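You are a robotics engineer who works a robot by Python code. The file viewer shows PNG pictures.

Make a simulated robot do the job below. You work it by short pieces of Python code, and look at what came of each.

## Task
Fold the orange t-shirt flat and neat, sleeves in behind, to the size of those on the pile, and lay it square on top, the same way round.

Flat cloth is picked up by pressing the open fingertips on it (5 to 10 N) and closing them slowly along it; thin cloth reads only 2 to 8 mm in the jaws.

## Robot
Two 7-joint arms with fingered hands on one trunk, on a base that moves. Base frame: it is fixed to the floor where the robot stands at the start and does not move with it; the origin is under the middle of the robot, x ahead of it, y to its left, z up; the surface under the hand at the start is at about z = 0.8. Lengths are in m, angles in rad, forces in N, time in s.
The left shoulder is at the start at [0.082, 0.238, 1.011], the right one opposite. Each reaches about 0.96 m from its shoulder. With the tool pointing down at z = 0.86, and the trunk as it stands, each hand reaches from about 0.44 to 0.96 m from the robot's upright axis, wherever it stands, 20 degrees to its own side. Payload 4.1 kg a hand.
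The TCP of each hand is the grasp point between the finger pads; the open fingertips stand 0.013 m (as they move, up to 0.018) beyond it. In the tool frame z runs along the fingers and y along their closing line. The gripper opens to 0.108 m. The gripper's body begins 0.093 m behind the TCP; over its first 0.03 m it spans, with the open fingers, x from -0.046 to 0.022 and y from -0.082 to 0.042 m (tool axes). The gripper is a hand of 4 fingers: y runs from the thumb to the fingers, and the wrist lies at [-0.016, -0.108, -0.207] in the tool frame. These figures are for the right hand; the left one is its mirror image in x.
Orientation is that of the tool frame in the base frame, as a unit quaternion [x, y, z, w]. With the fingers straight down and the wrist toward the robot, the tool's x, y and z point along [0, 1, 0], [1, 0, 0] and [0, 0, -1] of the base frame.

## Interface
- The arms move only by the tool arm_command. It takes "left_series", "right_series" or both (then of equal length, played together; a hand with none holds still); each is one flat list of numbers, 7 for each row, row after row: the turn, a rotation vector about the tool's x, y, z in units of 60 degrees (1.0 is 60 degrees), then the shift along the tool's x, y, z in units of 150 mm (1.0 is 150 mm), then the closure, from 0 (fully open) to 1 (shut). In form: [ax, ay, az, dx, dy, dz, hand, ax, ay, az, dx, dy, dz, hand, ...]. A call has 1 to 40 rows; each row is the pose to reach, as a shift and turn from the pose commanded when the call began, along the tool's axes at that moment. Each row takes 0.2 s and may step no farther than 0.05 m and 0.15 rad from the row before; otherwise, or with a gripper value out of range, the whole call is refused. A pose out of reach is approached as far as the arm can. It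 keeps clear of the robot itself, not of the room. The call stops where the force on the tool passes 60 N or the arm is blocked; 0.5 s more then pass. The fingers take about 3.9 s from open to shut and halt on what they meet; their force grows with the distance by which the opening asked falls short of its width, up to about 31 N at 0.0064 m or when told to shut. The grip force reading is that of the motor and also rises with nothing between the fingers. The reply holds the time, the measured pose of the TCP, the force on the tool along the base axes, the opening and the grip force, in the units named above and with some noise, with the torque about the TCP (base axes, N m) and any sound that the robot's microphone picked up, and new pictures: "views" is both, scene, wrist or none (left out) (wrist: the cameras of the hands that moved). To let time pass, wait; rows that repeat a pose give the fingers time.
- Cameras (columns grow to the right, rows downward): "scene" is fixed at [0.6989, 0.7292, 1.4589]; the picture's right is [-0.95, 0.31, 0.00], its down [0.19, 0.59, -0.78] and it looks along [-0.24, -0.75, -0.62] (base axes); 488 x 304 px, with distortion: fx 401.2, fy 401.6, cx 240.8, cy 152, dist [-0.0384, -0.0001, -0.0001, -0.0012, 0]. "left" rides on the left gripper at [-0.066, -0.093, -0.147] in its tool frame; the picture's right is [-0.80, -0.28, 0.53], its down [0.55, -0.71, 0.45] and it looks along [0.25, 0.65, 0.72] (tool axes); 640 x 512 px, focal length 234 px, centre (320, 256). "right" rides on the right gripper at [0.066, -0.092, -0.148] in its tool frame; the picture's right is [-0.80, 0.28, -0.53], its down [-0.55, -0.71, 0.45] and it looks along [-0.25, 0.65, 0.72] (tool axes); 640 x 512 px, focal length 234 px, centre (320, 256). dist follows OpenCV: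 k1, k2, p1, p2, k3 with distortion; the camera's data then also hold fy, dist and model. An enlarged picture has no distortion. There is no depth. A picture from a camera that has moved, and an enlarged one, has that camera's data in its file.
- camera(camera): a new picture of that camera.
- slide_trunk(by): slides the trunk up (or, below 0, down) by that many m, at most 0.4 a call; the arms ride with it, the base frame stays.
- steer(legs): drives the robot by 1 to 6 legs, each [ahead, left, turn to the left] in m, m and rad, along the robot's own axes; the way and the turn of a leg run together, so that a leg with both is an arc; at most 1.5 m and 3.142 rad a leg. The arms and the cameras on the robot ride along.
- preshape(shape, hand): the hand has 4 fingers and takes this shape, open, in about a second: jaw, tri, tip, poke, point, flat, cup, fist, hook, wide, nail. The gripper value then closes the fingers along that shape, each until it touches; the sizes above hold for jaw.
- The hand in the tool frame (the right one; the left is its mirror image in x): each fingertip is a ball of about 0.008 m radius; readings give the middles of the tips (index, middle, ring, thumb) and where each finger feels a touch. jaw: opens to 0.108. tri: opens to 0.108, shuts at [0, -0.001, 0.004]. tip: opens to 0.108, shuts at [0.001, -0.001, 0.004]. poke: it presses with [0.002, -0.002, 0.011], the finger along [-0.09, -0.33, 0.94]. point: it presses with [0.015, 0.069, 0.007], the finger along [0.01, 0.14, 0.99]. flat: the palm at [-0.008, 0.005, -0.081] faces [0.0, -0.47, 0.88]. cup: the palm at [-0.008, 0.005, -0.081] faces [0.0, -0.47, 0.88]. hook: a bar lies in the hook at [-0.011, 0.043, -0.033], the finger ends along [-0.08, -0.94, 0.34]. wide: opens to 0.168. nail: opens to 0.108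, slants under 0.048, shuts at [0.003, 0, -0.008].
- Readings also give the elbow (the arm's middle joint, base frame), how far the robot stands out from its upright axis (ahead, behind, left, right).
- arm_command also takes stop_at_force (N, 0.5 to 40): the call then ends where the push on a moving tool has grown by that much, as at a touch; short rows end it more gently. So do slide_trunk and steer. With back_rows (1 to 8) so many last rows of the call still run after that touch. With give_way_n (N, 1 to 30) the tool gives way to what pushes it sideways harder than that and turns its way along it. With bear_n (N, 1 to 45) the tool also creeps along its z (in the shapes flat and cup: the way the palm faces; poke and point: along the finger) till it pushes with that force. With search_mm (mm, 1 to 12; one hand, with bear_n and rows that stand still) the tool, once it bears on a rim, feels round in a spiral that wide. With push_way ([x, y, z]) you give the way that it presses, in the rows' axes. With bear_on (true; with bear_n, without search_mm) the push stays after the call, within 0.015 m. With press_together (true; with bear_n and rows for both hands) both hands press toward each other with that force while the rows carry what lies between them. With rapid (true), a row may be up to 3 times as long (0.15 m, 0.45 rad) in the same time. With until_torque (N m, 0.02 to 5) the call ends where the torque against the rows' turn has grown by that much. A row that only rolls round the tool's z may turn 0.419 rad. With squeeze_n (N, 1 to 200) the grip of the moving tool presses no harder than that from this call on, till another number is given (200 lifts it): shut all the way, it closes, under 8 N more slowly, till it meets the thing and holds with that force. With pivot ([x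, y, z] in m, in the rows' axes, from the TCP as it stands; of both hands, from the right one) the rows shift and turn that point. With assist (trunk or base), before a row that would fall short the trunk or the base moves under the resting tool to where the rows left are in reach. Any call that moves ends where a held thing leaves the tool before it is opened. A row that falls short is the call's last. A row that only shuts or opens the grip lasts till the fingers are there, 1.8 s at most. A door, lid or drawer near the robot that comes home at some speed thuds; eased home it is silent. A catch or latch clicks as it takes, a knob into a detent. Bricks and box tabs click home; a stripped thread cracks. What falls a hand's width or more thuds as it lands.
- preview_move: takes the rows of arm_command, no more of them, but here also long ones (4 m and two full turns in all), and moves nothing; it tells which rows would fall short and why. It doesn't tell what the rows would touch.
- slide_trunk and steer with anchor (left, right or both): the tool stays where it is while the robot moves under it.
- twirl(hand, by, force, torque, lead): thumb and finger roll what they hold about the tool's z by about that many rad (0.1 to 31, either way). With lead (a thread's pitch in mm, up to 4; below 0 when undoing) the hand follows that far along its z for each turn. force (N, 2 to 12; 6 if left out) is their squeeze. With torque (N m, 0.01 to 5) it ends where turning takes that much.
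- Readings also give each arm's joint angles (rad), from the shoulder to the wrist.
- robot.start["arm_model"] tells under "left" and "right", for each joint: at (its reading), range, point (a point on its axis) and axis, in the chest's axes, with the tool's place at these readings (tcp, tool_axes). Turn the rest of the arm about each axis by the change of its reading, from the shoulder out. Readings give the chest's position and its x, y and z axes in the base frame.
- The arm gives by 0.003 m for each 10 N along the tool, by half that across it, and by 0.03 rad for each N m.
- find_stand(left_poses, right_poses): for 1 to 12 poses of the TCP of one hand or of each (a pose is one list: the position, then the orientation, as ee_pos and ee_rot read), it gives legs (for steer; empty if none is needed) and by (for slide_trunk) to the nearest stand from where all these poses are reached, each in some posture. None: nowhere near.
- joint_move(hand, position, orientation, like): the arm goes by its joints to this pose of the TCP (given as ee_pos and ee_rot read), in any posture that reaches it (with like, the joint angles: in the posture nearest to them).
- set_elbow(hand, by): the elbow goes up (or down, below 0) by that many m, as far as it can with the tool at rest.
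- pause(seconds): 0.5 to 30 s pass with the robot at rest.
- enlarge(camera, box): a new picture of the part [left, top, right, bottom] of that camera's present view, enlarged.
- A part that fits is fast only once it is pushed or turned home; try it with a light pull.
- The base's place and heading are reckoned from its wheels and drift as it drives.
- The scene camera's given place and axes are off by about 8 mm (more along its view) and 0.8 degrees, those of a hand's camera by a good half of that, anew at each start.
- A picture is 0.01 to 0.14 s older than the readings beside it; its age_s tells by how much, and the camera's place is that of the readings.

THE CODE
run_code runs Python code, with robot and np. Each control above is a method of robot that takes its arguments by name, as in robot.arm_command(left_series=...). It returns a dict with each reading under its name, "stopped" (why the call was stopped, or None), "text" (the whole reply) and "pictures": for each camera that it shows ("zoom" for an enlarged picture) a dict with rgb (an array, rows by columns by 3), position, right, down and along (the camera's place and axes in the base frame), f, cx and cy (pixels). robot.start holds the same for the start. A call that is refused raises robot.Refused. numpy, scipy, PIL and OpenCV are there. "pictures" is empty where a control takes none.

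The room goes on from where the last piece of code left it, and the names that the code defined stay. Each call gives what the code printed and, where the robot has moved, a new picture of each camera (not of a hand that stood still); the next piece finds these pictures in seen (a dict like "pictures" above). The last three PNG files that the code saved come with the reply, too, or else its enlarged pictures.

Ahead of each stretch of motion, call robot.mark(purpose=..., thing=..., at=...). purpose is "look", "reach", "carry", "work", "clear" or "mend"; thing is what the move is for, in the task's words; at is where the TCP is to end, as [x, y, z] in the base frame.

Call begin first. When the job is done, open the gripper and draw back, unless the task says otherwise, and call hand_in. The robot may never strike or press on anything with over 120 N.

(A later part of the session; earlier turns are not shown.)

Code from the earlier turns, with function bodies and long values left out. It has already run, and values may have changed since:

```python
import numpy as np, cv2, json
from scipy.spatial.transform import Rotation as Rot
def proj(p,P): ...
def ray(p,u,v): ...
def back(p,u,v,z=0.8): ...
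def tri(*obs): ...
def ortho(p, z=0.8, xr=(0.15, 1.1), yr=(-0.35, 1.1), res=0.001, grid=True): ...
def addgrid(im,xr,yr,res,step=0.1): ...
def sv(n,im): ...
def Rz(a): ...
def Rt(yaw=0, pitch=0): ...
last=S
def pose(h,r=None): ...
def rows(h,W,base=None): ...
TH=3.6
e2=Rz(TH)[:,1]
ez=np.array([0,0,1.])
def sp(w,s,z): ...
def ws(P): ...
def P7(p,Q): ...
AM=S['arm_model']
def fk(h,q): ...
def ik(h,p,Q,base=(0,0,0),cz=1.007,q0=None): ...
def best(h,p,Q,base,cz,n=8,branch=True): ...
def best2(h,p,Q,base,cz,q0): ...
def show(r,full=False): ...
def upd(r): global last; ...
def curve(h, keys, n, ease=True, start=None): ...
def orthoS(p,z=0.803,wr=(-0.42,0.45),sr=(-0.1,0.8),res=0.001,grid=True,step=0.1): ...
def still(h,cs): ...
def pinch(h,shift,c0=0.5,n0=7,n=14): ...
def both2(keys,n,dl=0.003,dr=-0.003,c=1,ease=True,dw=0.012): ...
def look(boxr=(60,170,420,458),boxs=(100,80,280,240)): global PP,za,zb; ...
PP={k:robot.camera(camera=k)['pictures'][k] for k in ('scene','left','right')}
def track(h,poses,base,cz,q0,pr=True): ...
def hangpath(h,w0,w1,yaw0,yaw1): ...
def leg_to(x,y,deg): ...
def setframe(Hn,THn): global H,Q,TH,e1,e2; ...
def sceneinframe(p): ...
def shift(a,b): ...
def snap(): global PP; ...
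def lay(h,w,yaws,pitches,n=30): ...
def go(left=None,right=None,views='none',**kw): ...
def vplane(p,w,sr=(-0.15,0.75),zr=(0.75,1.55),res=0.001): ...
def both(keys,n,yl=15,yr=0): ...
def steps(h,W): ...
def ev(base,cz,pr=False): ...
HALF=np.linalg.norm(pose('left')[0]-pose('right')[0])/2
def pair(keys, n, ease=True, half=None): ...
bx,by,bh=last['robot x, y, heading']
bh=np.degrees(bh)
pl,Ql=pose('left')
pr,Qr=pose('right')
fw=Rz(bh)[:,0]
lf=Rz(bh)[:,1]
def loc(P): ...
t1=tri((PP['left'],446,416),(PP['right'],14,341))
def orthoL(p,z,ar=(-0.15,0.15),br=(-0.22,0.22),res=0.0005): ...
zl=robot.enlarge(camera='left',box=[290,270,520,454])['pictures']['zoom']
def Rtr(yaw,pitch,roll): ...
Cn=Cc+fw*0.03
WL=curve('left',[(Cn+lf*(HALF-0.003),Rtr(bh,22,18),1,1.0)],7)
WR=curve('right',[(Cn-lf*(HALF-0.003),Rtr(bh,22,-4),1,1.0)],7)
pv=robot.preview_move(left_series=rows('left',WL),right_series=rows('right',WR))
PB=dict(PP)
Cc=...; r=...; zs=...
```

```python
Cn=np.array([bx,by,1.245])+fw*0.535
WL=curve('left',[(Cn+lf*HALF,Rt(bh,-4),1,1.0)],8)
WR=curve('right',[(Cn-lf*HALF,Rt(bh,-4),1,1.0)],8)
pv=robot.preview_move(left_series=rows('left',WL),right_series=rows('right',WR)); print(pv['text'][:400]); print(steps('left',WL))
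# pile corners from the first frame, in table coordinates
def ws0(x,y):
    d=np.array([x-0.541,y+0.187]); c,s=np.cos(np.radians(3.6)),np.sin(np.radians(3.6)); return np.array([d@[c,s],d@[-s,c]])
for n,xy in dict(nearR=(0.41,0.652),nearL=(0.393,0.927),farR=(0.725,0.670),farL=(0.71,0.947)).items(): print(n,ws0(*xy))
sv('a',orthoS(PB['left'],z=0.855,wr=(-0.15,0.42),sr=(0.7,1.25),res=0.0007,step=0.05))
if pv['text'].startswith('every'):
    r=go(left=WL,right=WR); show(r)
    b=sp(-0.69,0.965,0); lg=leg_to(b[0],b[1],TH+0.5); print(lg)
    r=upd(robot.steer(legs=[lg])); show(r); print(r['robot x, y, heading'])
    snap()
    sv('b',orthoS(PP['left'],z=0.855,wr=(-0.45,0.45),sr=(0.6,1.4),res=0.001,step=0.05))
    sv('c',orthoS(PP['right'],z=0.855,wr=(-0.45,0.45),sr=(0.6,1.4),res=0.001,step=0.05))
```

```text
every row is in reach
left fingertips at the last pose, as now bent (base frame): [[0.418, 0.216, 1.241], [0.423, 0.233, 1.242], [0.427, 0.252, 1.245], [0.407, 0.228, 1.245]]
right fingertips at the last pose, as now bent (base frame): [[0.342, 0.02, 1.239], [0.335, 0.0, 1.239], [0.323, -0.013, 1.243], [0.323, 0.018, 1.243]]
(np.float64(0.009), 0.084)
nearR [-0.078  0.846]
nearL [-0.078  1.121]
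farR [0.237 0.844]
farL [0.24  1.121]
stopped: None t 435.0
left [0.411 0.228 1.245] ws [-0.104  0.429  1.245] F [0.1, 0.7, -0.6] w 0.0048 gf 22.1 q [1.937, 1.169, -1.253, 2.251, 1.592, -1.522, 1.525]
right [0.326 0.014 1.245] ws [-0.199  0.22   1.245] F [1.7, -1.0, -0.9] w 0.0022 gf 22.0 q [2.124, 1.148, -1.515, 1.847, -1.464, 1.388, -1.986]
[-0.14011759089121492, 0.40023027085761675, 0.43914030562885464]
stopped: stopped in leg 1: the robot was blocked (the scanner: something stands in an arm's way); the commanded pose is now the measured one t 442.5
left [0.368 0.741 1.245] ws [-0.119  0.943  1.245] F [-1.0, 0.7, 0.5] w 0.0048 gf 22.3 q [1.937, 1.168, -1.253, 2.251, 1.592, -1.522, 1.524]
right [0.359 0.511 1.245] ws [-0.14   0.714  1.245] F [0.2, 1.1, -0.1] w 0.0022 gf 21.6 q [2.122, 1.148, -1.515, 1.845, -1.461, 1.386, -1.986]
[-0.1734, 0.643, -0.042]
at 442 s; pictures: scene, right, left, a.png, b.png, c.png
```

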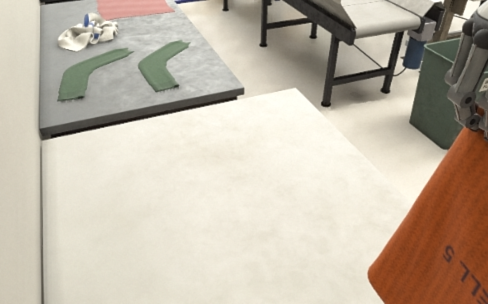

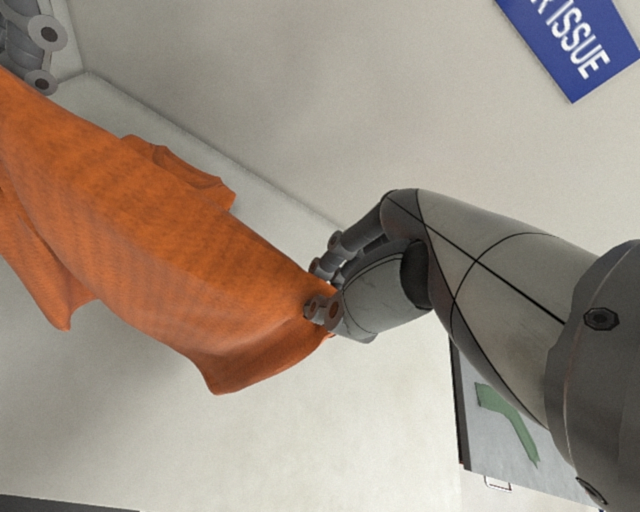

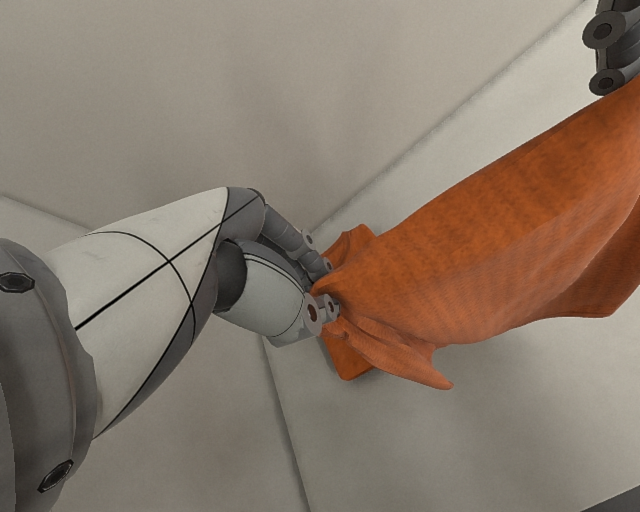

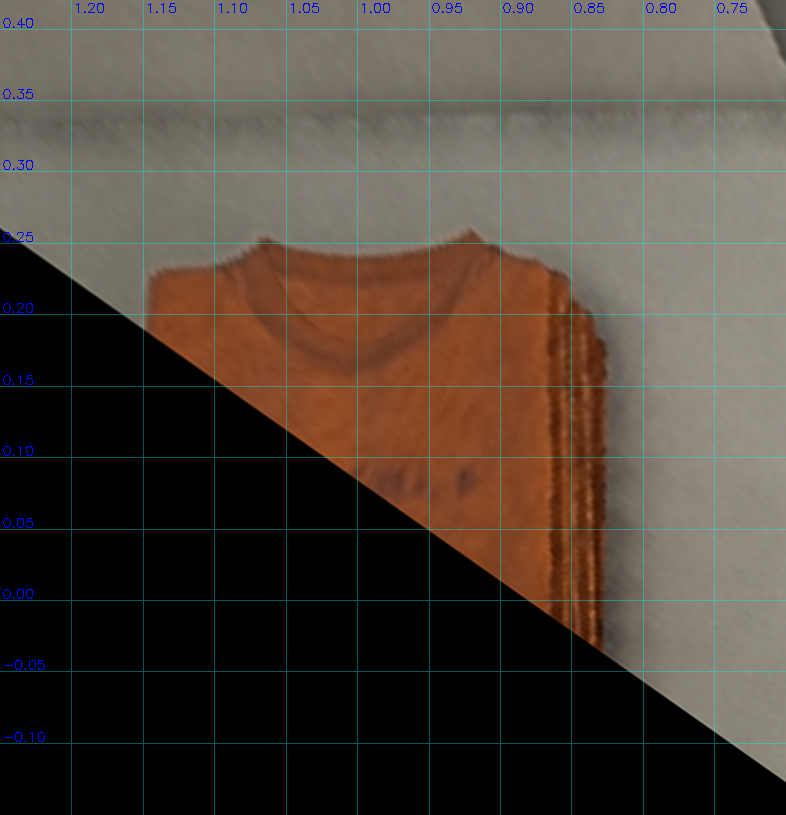

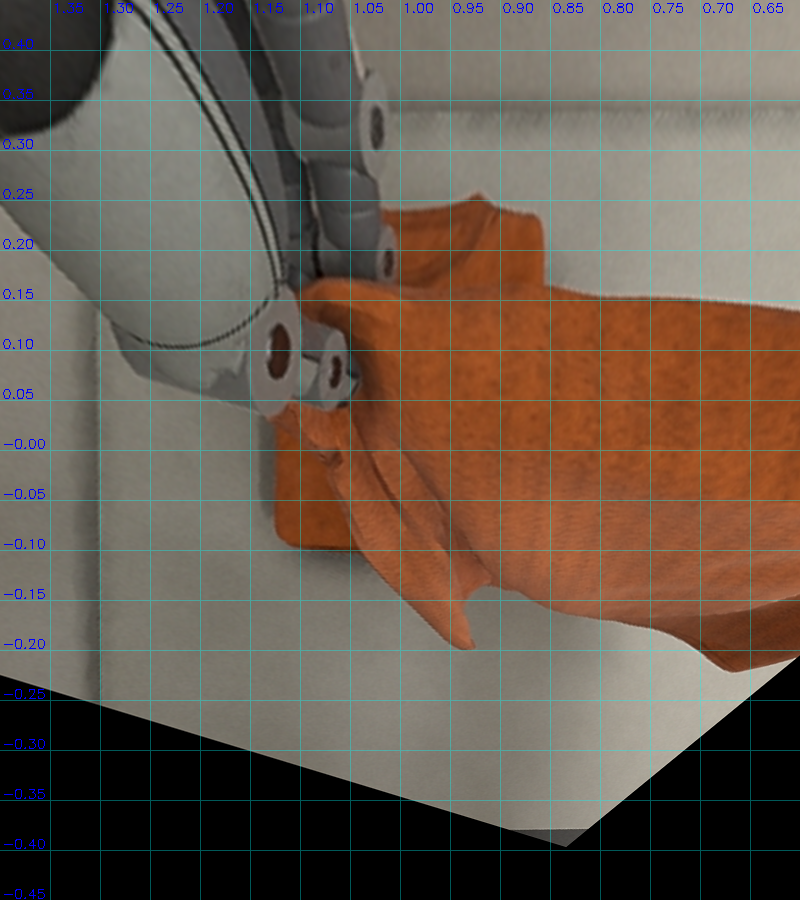

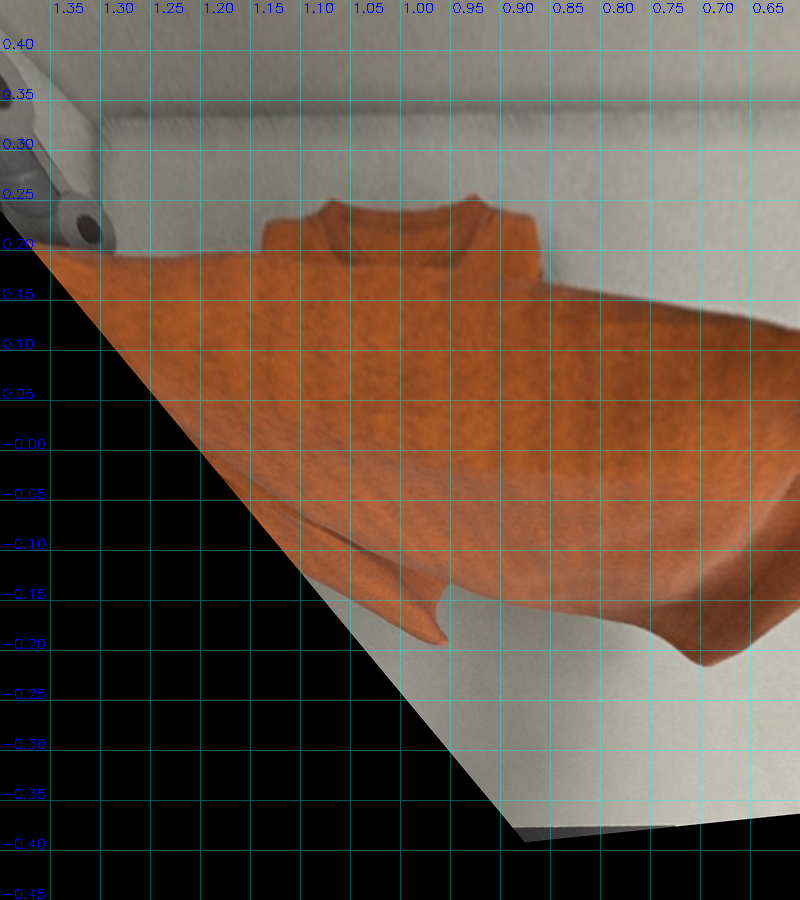

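```python
print(last['text'][:1500])
print('elbow L',ws(last['left_elbow']),'R',ws(last['right_elbow']),'chest',ws(last['chest position']))
pL,pR=PP['left'],PP['right']
print('wall foot',[ws(back(pL,u,v,0.80)) for u,v in ((265,345),(285,430),(308,505))], ws(back(pR,87,70,0.80)))
zr_=robot.enlarge(camera='right',box=[100,110,260,238])['pictures']['zoom']
zl=robot.enlarge(camera='left',box=[290,200,410,400])['pictures']['zoom']
sv('a',orthoS(zr_,z=0.855,wr=(0.1,0.3),sr=(0.8,1.2),res=0.0004,step=0.02))
sv('b',orthoS(zl,z=0.855,wr=(-0.15,0.3),sr=(0.8,1.2),res=0.0005,step=0.02))
sv('c',np.hstack([zr_['rgb'],cv2.resize(zl['rgb'],(int(zl['rgb'].shape[1]*zr_['rgb'].shape[0]/zl['rgb'].shape[0]),zr_['rgb'].shape[0]))]))
```

```text
t: 442.5
left_ee_pos: [0.3684, 0.741, 1.2453]
left_ee_rot: [0.723, 0.69, -0.024, -0.024]
left_wrist_force: [-1.0, 0.7, 0.5]
left_moment: [-0.14, -0.06, -0.05]
left_grip_width: 0.0048
left_grasp_force: 22.3
left_shape: jaw
left_fingertips: [[-0.0092, 0.0113, 0.0042], [0.01, 0.0083, 0.003], [0.0278, 0.0061, 0.0], [-0.0021, -0.0033, 0.0016]]
left_joint angles: [1.937, 1.168, -1.253, 2.251, 1.592, -1.522, 1.524]
left_elbow: [0.183, 1.091, 1.412]
right_ee_pos: [0.3595, 0.511, 1.245]
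right_ee_rot: [0.721, 0.692, -0.022, -0.025]
right_wrist_force: [0.2, 1.1, -0.1]
right_moment: [-0.01, -0.11, -0.16]
right_grip_width: 0.0022
right_grasp_force: 21.6
right_shape: jaw
right_fingertips: [[0.0108, 0.0105, 0.0055], [-0.0099, 0.0126, 0.0043], [-0.0267, 0.0046, 0.0006], [0.0015, -0.0059, 0.0024]]
right_joint angles: [2.122, 1.148, -1.515, 1.845, -1.461, 1.386, -1.986]
right_elbow: [0.131, 0.192, 1.452]
trunk travel left (down, up): [-0.708, 0.232]
robot x, y, heading: [-0.1734, 0.643, -0.042]
stands out: [0.6, 0.29, 0.53, 0.52]
chest position: [-0.1695, 0.6456, 1.2012]
chest axes: [[0.9992, -0.0405, -0.0039], [0.0405, 0.9992, 0.0], [0.0039, -0.0001, 1.0]]
stops so far: 1
stopped in leg 1: the robot was blocked (the scanner: something stands in an arm's way); the commanded pose is now the measured one
elbow L [-0.286  1.303  1.412] R [-0.385  0.408  1.452] chest [-0.662  0.876  1.201]
wall foot [array([0.137, 1.341, 0.8  ]), array([-0.1  ,  1.351,  0.8  ]), array([-0.249,  1.343,  0.8  ])] [0.385 1.355 0.8  ]
at 442 s; pictures: a.png, b.png, c.png
```

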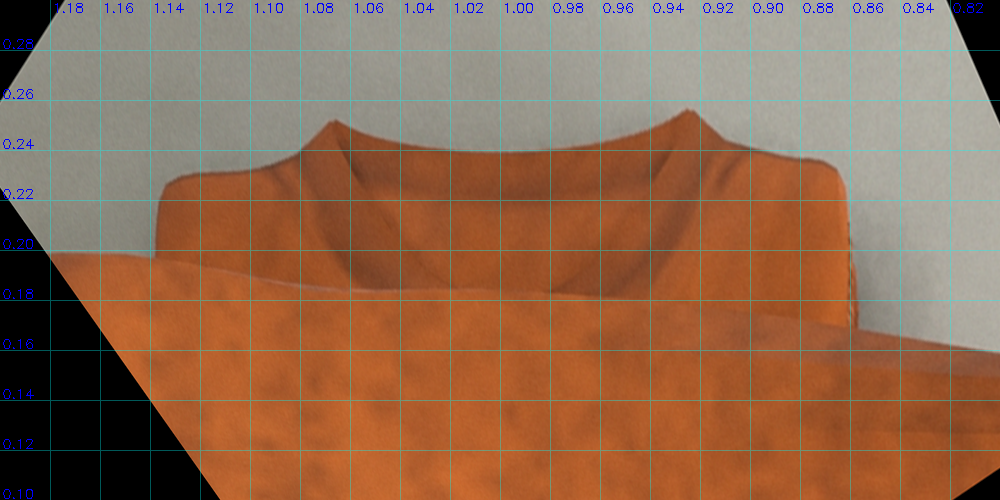

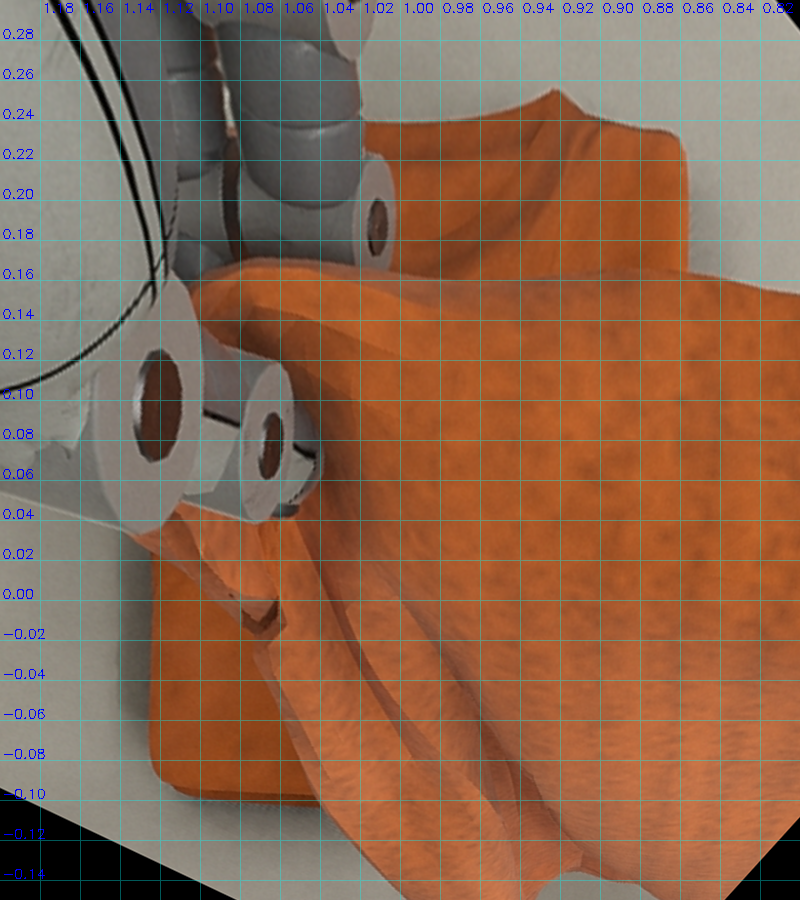

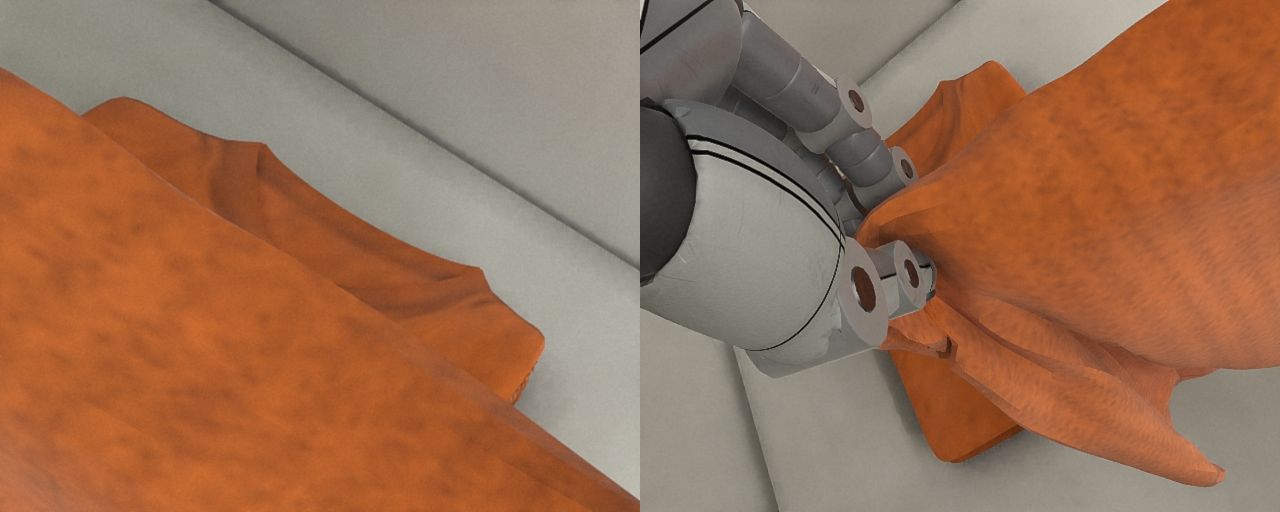

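```python
np.set_printoptions(precision=2)
YP=TH+1.3; pf=Rz(YP)[:,0]; pl_=Rz(YP)[:,1]
PN=sp(-0.097,0.989,0)   # middle of the pile's near edge
def pp(a,b,z): return PN+a*pf+b*pl_+z*ez
def trk(h,poses,base,cz,q0):
    q=np.array(q0,float);out=[]
    rg=np.array(AM[h]['range'])
    Rb=Rz(base[2]); c=np.array([base[0],base[1],cz])+Rb@np.array([0.008,0.002,-0.005])
    for P_,Q_ in poses:
        q=track(h,[(P_,Q_)],base,cz,q,pr=False)
        a,B,J=fk(h,q)
        out.append((np.linalg.norm(Rb@a+c-P_),np.minimum(q-rg[:,0],rg[:,1]-q).min(),ws((J@Rb.T+c)[3]),q.copy()))
    return out
path=[(0.15,1.24,15),(0.3,1.22,25),(0.40,1.16,30),(0.25,1.05,32),(0.12,0.94,38),(0.035,0.885,45),(-0.04,0.89,45)]
for wb,sb,hd,cz in ((-0.62,0.75,10,1.2),(-0.60,0.70,18,1.2),(-0.58,0.66,25,1.2),(-0.56,0.62,32,1.2),(-0.60,0.76,22,1.2)):
    b=sp(wb,sb,0); print(wb,sb,hd)
    for h,sg in (('left',1),('right',-1)):
        o=trk(h,[(pp(a,sg*HALF,z),Rt(YP,p)) for a,z,p in path],(b[0],b[1],TH+hd),cz,last[h+'_joint angles'])
        print('  ',h,'err',np.array([x[0] for x in o]),'mg',np.array([x[1] for x in o]),'el s',np.array([x[2][1] for x in o]),'el z',np.array([x[2][2] for x in o]))
np.set_printoptions(precision=3)
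```

```text
-0.62 0.75 10
   left err [0. 0. 0. 0. 0. 0. 0.] mg [0.58 1.04 0.97 0.8  0.54 0.5  0.34] el s [1.31 1.26 1.18 1.3  1.33 1.33 1.35] el z [1.35 1.3  1.25 1.15 1.05 1.01 1.03]
   right err [0. 0. 0. 0. 0. 0. 0.] mg [0.69 0.86 0.61 0.4  0.35 0.24 0.15] el s [0.54 0.58 0.63 0.58 0.69 0.78 0.83] el z [1.45 1.4  1.32 1.33 1.32 1.27 1.27]
-0.6 0.7 18
   left err [0. 0. 0. 0. 0. 0. 0.] mg [0.67 1.16 0.77 0.89 0.61 0.56 0.39] el s [1.27 1.21 1.12 1.25 1.26 1.21 1.21] el z [1.34 1.3  1.25 1.12 1.   0.91 0.92]
   right err [0. 0. 0. 0. 0. 0. 0.] mg [0.59 0.83 0.71 0.43 0.36 0.22 0.14] el s [0.53 0.56 0.6  0.58 0.69 0.8  0.84] el z [1.46 1.41 1.34 1.34 1.31 1.27 1.27]
-0.58 0.66 25
   left err [0. 0. 0. 0. 0. 0. 0.] mg [0.77 1.15 0.38 0.98 0.65 0.56 0.39] el s [1.23 1.17 1.03 1.19 1.18 1.13 1.13] el z [1.34 1.3  1.25 1.06 0.94 0.88 0.89]
   right err [0. 0. 0. 0. 0. 0. 0.] mg [0.51 0.75 0.67 0.46 0.36 0.22 0.13] el s [0.53 0.55 0.58 0.58 0.71 0.81 0.84] el z [1.46 1.42 1.36 1.35 1.33 1.27 1.27]
-0.56 0.62 32
   left err [0.   0.   0.02 0.   0.   0.   0.  ] mg [0.88 1.01 0.34 0.11 0.17 0.39 0.31] el s [1.19 1.12 1.   1.06 1.16 1.21 1.24] el z [1.34 1.3  1.25 1.38 1.32 1.25 1.25]
   right err [0. 0. 0. 0. 0. 0. 0.] mg [0.44 0.66 0.66 0.5  0.34 0.22 0.15] el s [0.53 0.54 0.57 0.59 0.73 0.81 0.84] el z [1.46 1.43 1.37 1.36 1.33 1.27 1.27]
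-0.6 0.76 22
   left err [0. 0. 0. 0. 0. 0. 0.] mg [0.68 1.11 0.7  0.91 0.61 0.55 0.37] el s [1.31 1.24 1.14 1.29 1.31 1.29 1.3 ] el z [1.35 1.31 1.25 1.12 1.   0.93 0.94]
   right err [0. 0. 0. 0. 0. 0. 0.] mg [0.55 0.77 0.62 0.38 0.33 0.18 0.15] el s [0.53 0.55 0.59 0.59 0.74 0.87 0.91] el z [1.45 1.41 1.36 1.36 1.33 1.27 1.26]
at 442 s; pictures: none, as the robot has not moved
```

```python
a,B,J=fk('left',np.array(last['left_joint angles'])); print(J)
LU=np.linalg.norm(J[3]-J[1]); LF=np.linalg.norm(J[5]-J[3]); print(LU,LF)
def bound(h,P_,Q_,base,cz):
    Rb=Rz(base[2]); c=np.array([base[0],base[1],cz])+Rb@np.array([0.008,0.002,-0.005])
    S=c+Rb@fk(h,np.array(last[h+'_joint angles']))[2][1]
    Wp=P_+Q_@np.array([0.016 if h=='left' else -0.016,-0.108,-0.207])
    d=np.linalg.norm(Wp-S); u=(Wp-S)/d
    if d>LU+LF: return d,np.nan
    x=(d*d+LU*LU-LF*LF)/(2*d); rr=np.sqrt(LU*LU-x*x)
    return d,ws(S+u*x)[1]+rr*np.sqrt(1-(u@e2)**2)
np.set_printoptions(precision=2)
for wb,sb,hd,cz in ((-0.60,0.68,18,1.2),(-0.60,0.68,18,1.38),(-0.58,0.64,22,1.38),(-0.55,0.58,28,1.38),(-0.74,0.68,14,1.38),(-0.74,0.62,18,1.3)):
    b=sp(wb,sb,0); base=(b[0],b[1],TH+hd); print(wb,sb,hd,cz)
    o=np.array([bound('left',pp(a,HALF,z),Rt(YP,p),base,cz) for a,z,p in path]); o2=np.array([bound('right',pp(a,-HALF,z),Rt(YP,p),base,cz) for a,z,p in path])
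    print('   dL',o[:,0],'smax',o[:,1],'dR',o2[:,0])
np.set_printoptions(precision=3)
```

```text
[[0.066 0.164 0.001]
 [0.086 0.229 0.029]
 [0.155 0.305 0.081]
 [0.335 0.458 0.212]
 [0.367 0.354 0.229]
 [0.434 0.132 0.262]
 [0.465 0.132 0.216]]
0.38422681176195983 0.344006772347555
-0.6 0.68 18 1.2
   dL [0.54 0.64 0.71 0.57 0.47 0.44 0.39] smax [1.26 1.2  1.1  1.25 1.29 1.3  1.31] dR [0.53 0.61 0.67 0.54 0.48 0.48 0.46]
-0.6 0.68 18 1.38
   dL [0.51 0.63 0.72 0.61 0.57 0.57 0.53] smax [1.27 1.21 1.08 1.22 1.25 1.24 1.26] dR [0.5  0.59 0.68 0.59 0.58 0.6  0.58]
-0.58 0.64 22 1.38
   dL [0.52 0.64 0.73 0.62 0.58 0.58 0.54] smax [1.24 1.18  nan 1.19 1.22 1.21 1.23] dR [0.5  0.59 0.67 0.59 0.58 0.61 0.6 ]
-0.55 0.58 28 1.38
   dL [0.55 0.66 0.75 0.64 0.6  0.61 0.57] smax [1.19 1.12  nan 1.14 1.16 1.16 1.18] dR [0.51 0.58 0.66 0.59 0.6  0.63 0.62]
-0.74 0.68 14 1.38
   dL [0.63 0.75 0.84 0.72 0.66 0.64 0.59] smax [1.21  nan  nan 1.08 1.18 1.19 1.23] dR [0.62 0.73 0.81 0.71 0.67 0.66 0.63]
-0.74 0.62 18 1.3
   dL [0.67 0.78 0.86 0.73 0.65 0.62 0.57] smax [1.14  nan  nan  nan 1.15 1.18 1.21] dR [0.65 0.74 0.82 0.7  0.65 0.64 0.6 ]
at 442 s; pictures: none, as the robot has not moved
```

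```python
b=sp(-0.565,0.635,0); lg=leg_to(b[0],b[1],TH+22); print(lg)
r=upd(robot.steer(legs=[lg])); show(r); print(r['robot x, y, heading'],ws(r['left_elbow']))
if r['stopped'] is None:
    r=upd(robot.slide_trunk(by=0.16,anchor='both')); show(r); print(ws(r['left_elbow']))
snap()
sv('b',orthoS(PP['left'],z=0.855,wr=(-0.45,0.45),sr=(0.6,1.4),res=0.001,step=0.05))
sv('c',orthoS(PP['right'],z=0.855,wr=(-0.45,0.45),sr=(0.6,1.4),res=0.001,step=0.05))
```

```text
[0.06572423695774235, -0.25334541231262736, 0.4783860948076355]
stopped: None t 445.0
left [0.376 0.748 1.245] ws [-0.112  0.95   1.245] F [-0.4, -0.5, -0.9] w 0.0045 gf 21.4 q [1.937, 1.168, -1.253, 2.251, 1.592, -1.522, 1.524]
right [0.473 0.539 1.245] ws [-0.026  0.736  1.245] F [0.7, 0.2, 0.8] w 0.002 gf 21.5 q [2.122, 1.148, -1.515, 1.845, -1.461, 1.388, -1.986]
[-0.063, 0.4156, 0.435] [-0.424  1.193  1.412]
stopped: None t 448.1
left [0.376 0.748 1.244] ws [-0.112  0.95   1.244] F [-0.5, 0.4, -0.1] w 0.0045 gf 22.0 q [1.667, 1.122, -1.428, 2.436, 1.171, -1.421, 1.733]
right [0.473 0.539 1.244] ws [-0.025  0.736  1.244] F [0.3, 0.1, -0.4] w 0.002 gf 21.9 q [1.927, 1.089, -1.625, 2.051, -1.758, 1.21, -1.703]
[-0.397  1.216  1.489]
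at 448 s; pictures: scene, right, left, b.png, c.png
```

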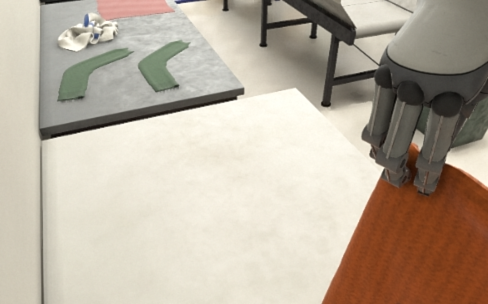

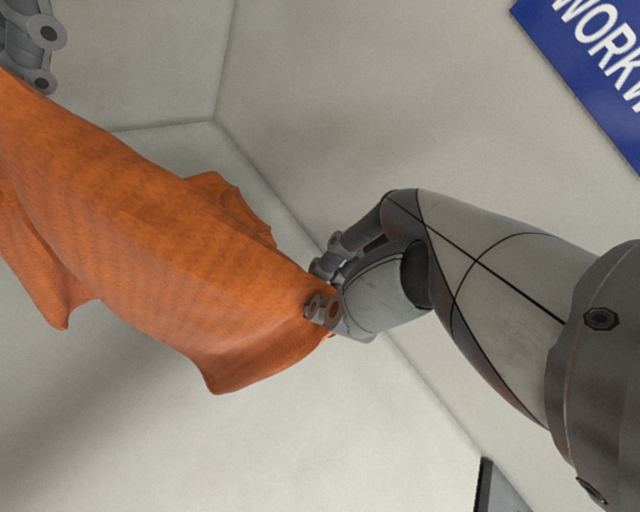

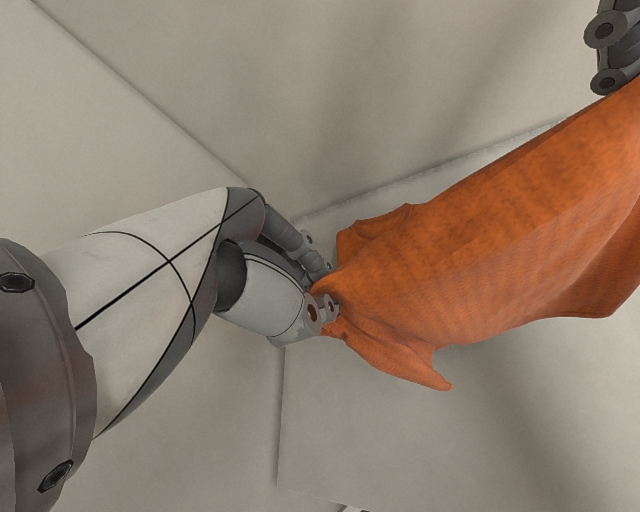

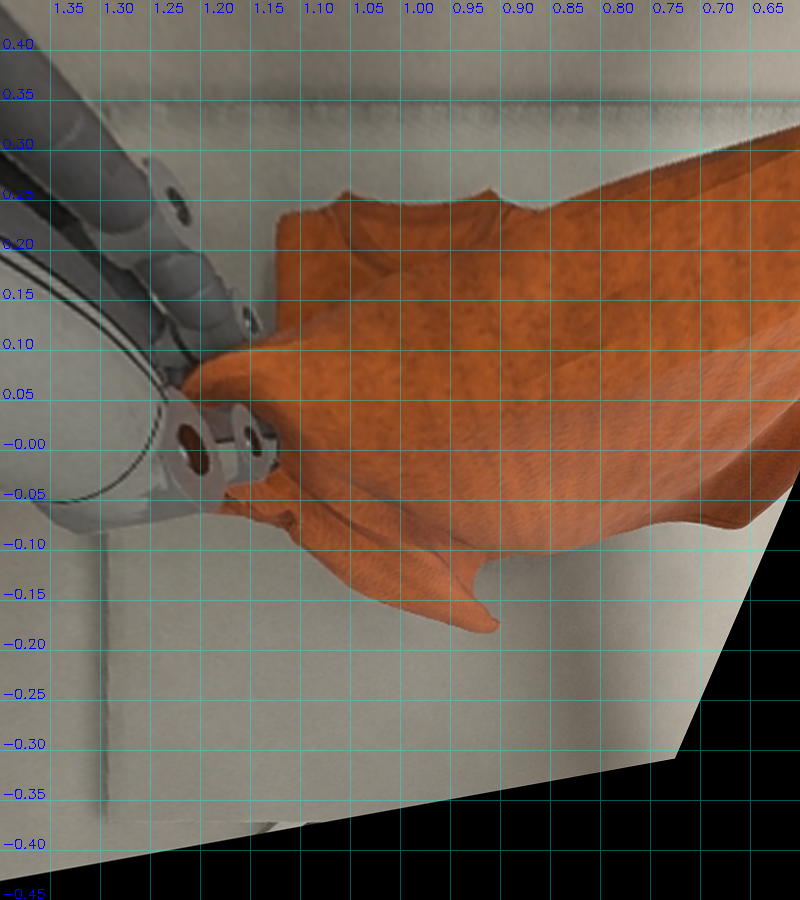

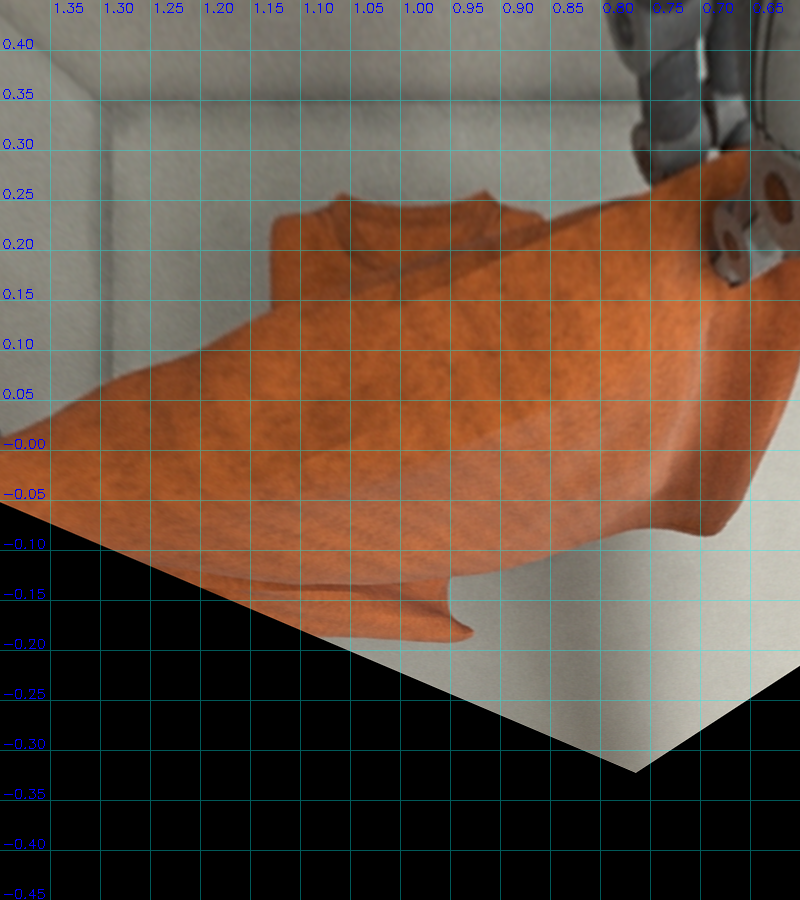

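```python
YP=TH+0.5; pf=Rz(YP)[:,0]; pl_=Rz(YP)[:,1]; PN=sp(-0.092,0.982,0)
def basenow():
    bx,by,bh=last['robot x, y, heading']; return (bx,by,np.degrees(bh)),last['chest position'][2]
def chk(WL,WR=None):
    B_,cz=basenow()
    o=np.array([bound('left',a,b,B_,cz) for a,b,c in WL]); print('dL max %.3f  elbow smax %.3f'%(o[:,0].max(),np.nanmax(o[:,1])),steps('left',WL),steps('right',WR) if WR else '')
    kw=dict(left_series=rows('left',WL))
    if WR: kw['right_series']=rows('right',WR)
    pv=robot.preview_move(**kw); t=pv['text'].split('\nleft fingertips')[0]; print(t[:500]); return t.startswith('every') and np.nanmax(o[:,1])<1.265
keys=[(pp(0.17,-0.085,1.24),YP+10,12,0.42),(pp(0.31,-0.005,1.225),YP+1,25,0.8),(pp(0.372,0.022,1.175),YP,30,1.0)]
WL,WR=pair(keys,22); ok=chk(WL,WR)
```

```text
dL max 0.696  elbow smax 1.224 (np.float64(0.028), 0.046) (np.float64(0.022), 0.046)
every row is in reach
at 448 s; pictures: scene
```

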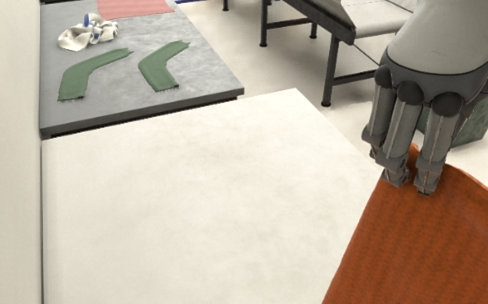

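```python
robot.mark(purpose='carry',thing='folded orange t-shirt, onto the pile',at=[float(x) for x in pp(0.025,0,0.89)])
r=go(left=WL,right=WR); show(r); print(ws(r['left_elbow']))
snap()
def orthoP(p,z,ar=(-0.1,0.45),br=(-0.25,0.25),res=0.0006,step=0.05):
    a=np.arange(ar[1],ar[0],-res); b=np.arange(br[1],br[0],-res)
    A,B=np.meshgrid(a,b,indexing='ij')
    X=PN+A[...,None]*pf+B[...,None]*pl_+z*ez
    uv=proj(p,X).astype(np.float32)
    return addgrid(cv2.remap(p['rgb'],uv[...,0],uv[...,1],cv2.INTER_CUBIC),ar,br,res,step)
def lp(P): d=np.asarray(P)-PN; return np.array([d@pf,d@pl_,P[2]])
sv('a',np.hstack([orthoP(PP['left'],0.865,ar=(0.1,0.5),res=0.0008),orthoP(PP['right'],0.865,ar=(0.1,0.5),res=0.0008)]))
```

```text
stopped: None t 453.9
left [0.756 0.94  1.176] ws [0.278 1.122 1.176] F [0.8, 1.8, -3.8] w 0.0042 gf 22.4 q [1.377, 0.606, -1.473, 0.922, 0.782, -0.239, 0.934]
right [0.771 0.712 1.175] ws [0.282 0.893 1.175] F [0.6, -1.2, -0.4] w 0.0 gf 21.5 q [1.717, 0.454, -1.74, 1.028, -2.426, 1.122, -1.44]
[-0.267  1.123  1.337]
at 454 s; pictures: scene, right, left, a.png
```

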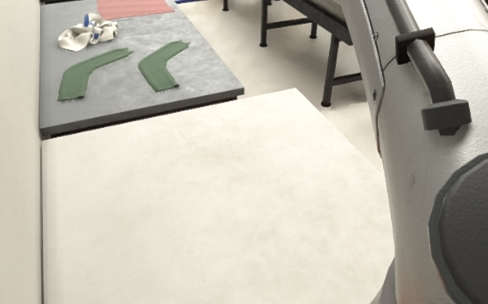

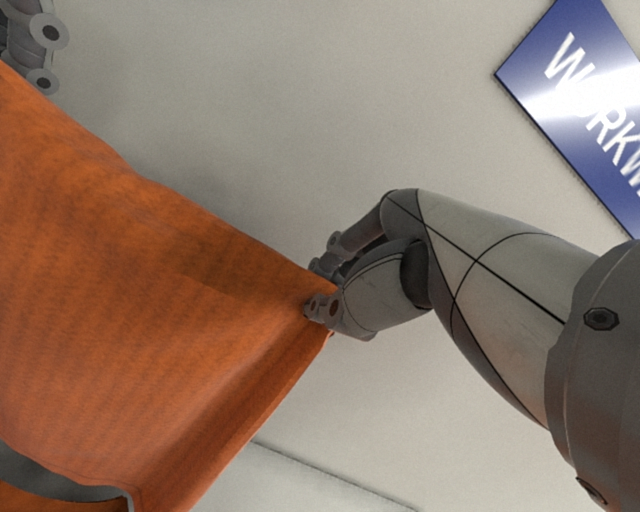

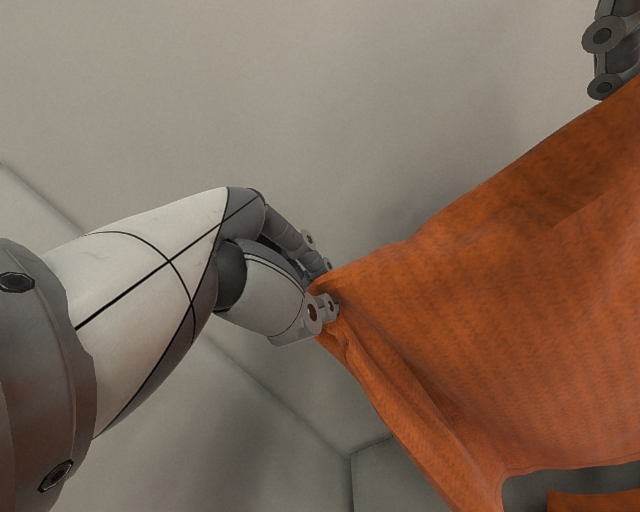

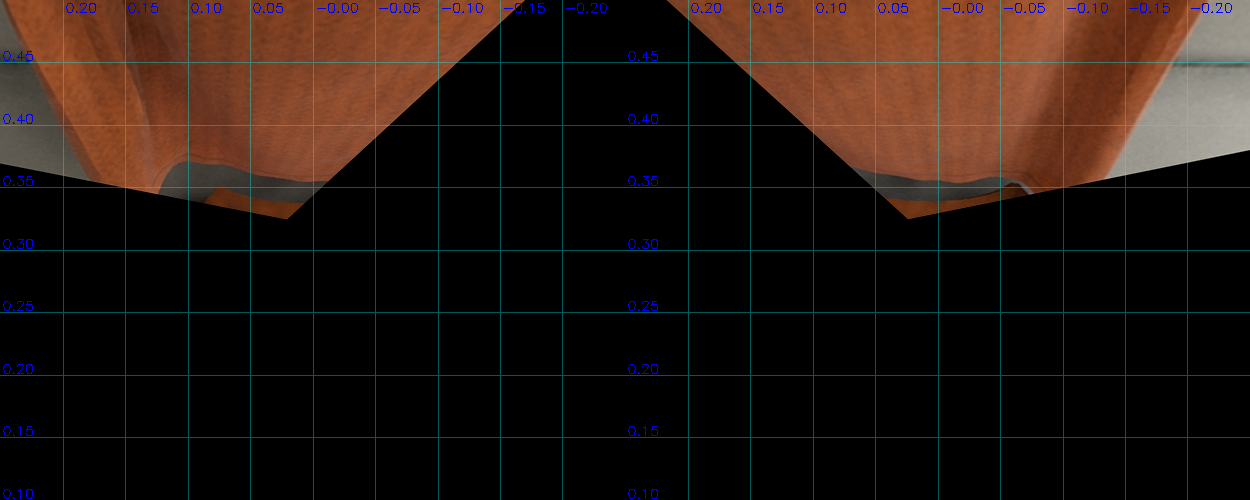

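```python
keys=[(pp(0.366,0.010,1.138),YP,30,0.10),(pp(0.29,-0.006,1.085),YP,32,0.32),(pp(0.17,-0.004,0.985),YP,36,0.62),(pp(0.075,0.0,0.915),YP,40,0.86),(pp(0.032,0.0,0.893),YP,42,1.0)]
WL,WR=pair(keys,30); ok=chk(WL,WR)
if ok:
    r=go(left=WL,right=WR); show(r); print(ws(r['left_elbow']))
    snap()
    sv('a',np.hstack([orthoP(PP['left'],0.88,res=0.0008),orthoP(PP['right'],0.88,res=0.0008)]))
```

```text
dL max 0.694  elbow smax 1.238 (np.float64(0.023), 0.012) (np.float64(0.023), 0.012)
every row is in reach
stopped: None t 462.2
left [0.42  0.898 0.893] ws [-0.06   1.097  0.893] F [2.1, -0.9, -3.8] w 0.0042 gf 21.9 q [0.04, 0.461, -0.412, 1.513, -0.572, 0.014, 1.011]
right [0.431 0.668 0.895] ws [-0.061  0.867  0.895] F [2.9, -1.0, 0.4] w 0.0 gf 21.8 q [1.297, -0.026, -2.002, 1.438, -2.838, 1.983, -0.71]
[-0.61   1.052  1.014]
at 462 s; pictures: scene, right, left, a.png
```

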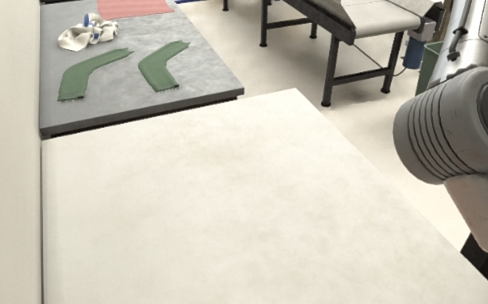

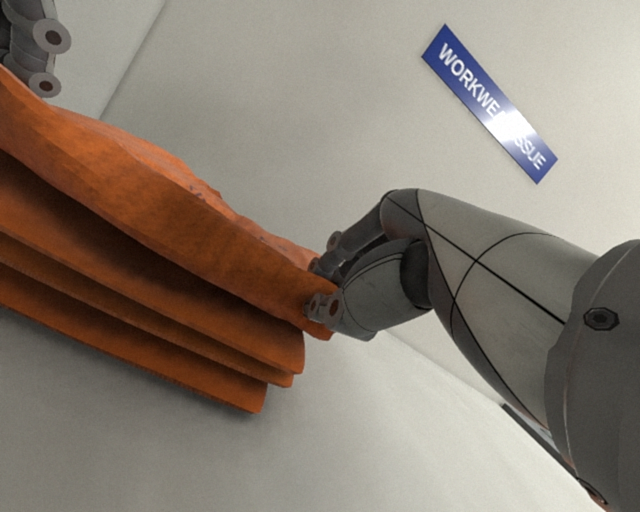

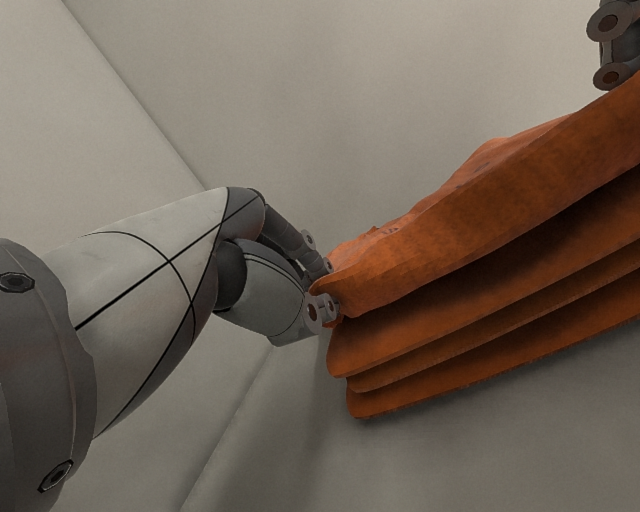

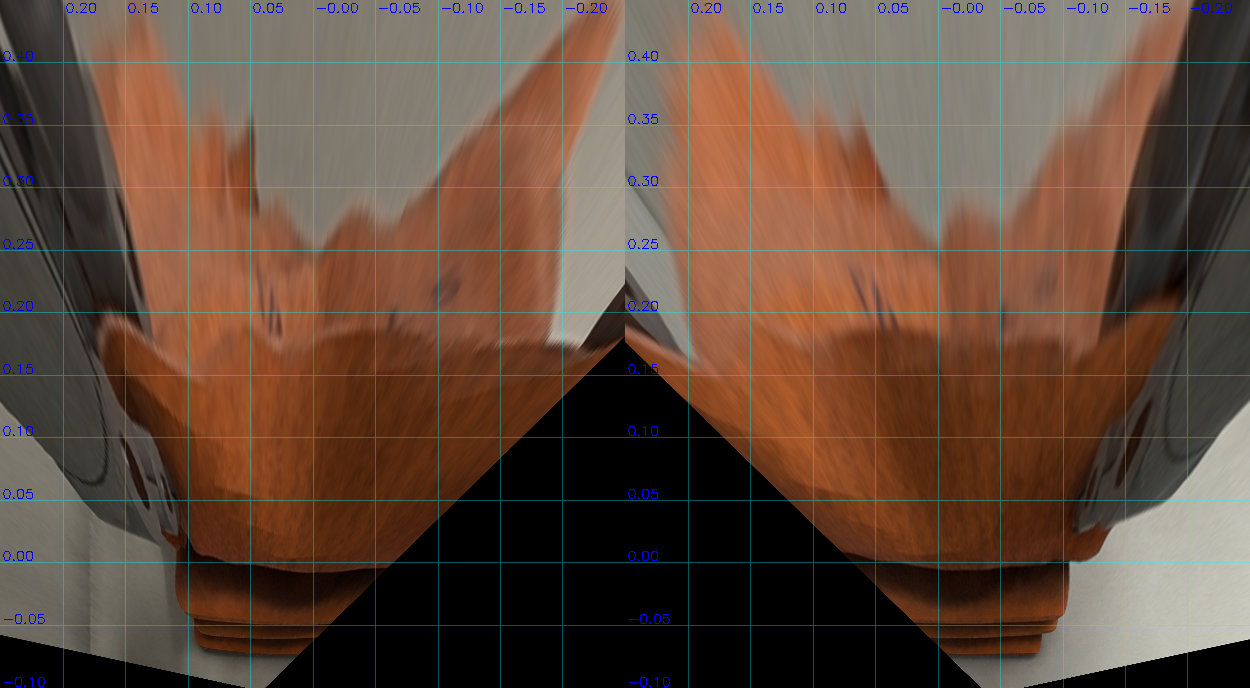

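```python
robot.mark(purpose='look',thing='folded orange t-shirt on the pile',at=[float(x) for x in pp(0.03,0,0.895)])
WL,WR=pair([(pp(0.030,0.0,0.897),YP,2,1.0)],9); ok=chk(WL,WR)
if ok:
    r=go(left=WL,right=WR); show(r); print(ws(r['left_elbow']))
    snap()
    sv('a',np.hstack([orthoP(PP['left'],0.89,res=0.0008),orthoP(PP['right'],0.89,res=0.0008)]))
```

```text
dL max 0.533  elbow smax 1.246 (np.float64(0.001), 0.097) (np.float64(0.001), 0.097)
every row is in reach
stopped: None t 464.7
left [0.417 0.898 0.897] ws [-0.062  1.097  0.897] F [-0.1, 0.0, 1.0] w 0.0039 gf 22.4 q [0.766, 1.004, -1.36, 1.784, 0.386, -0.661, 1.11]
right [0.431 0.668 0.896] ws [-0.061  0.868  0.896] F [0.4, -0.5, 0.0] w 0.0 gf 22.3 q [1.463, 0.255, -1.857, 1.539, -2.327, 1.363, -0.89]
[-0.476  1.233  1.223]
at 465 s; pictures: scene, right, left, a.png
```

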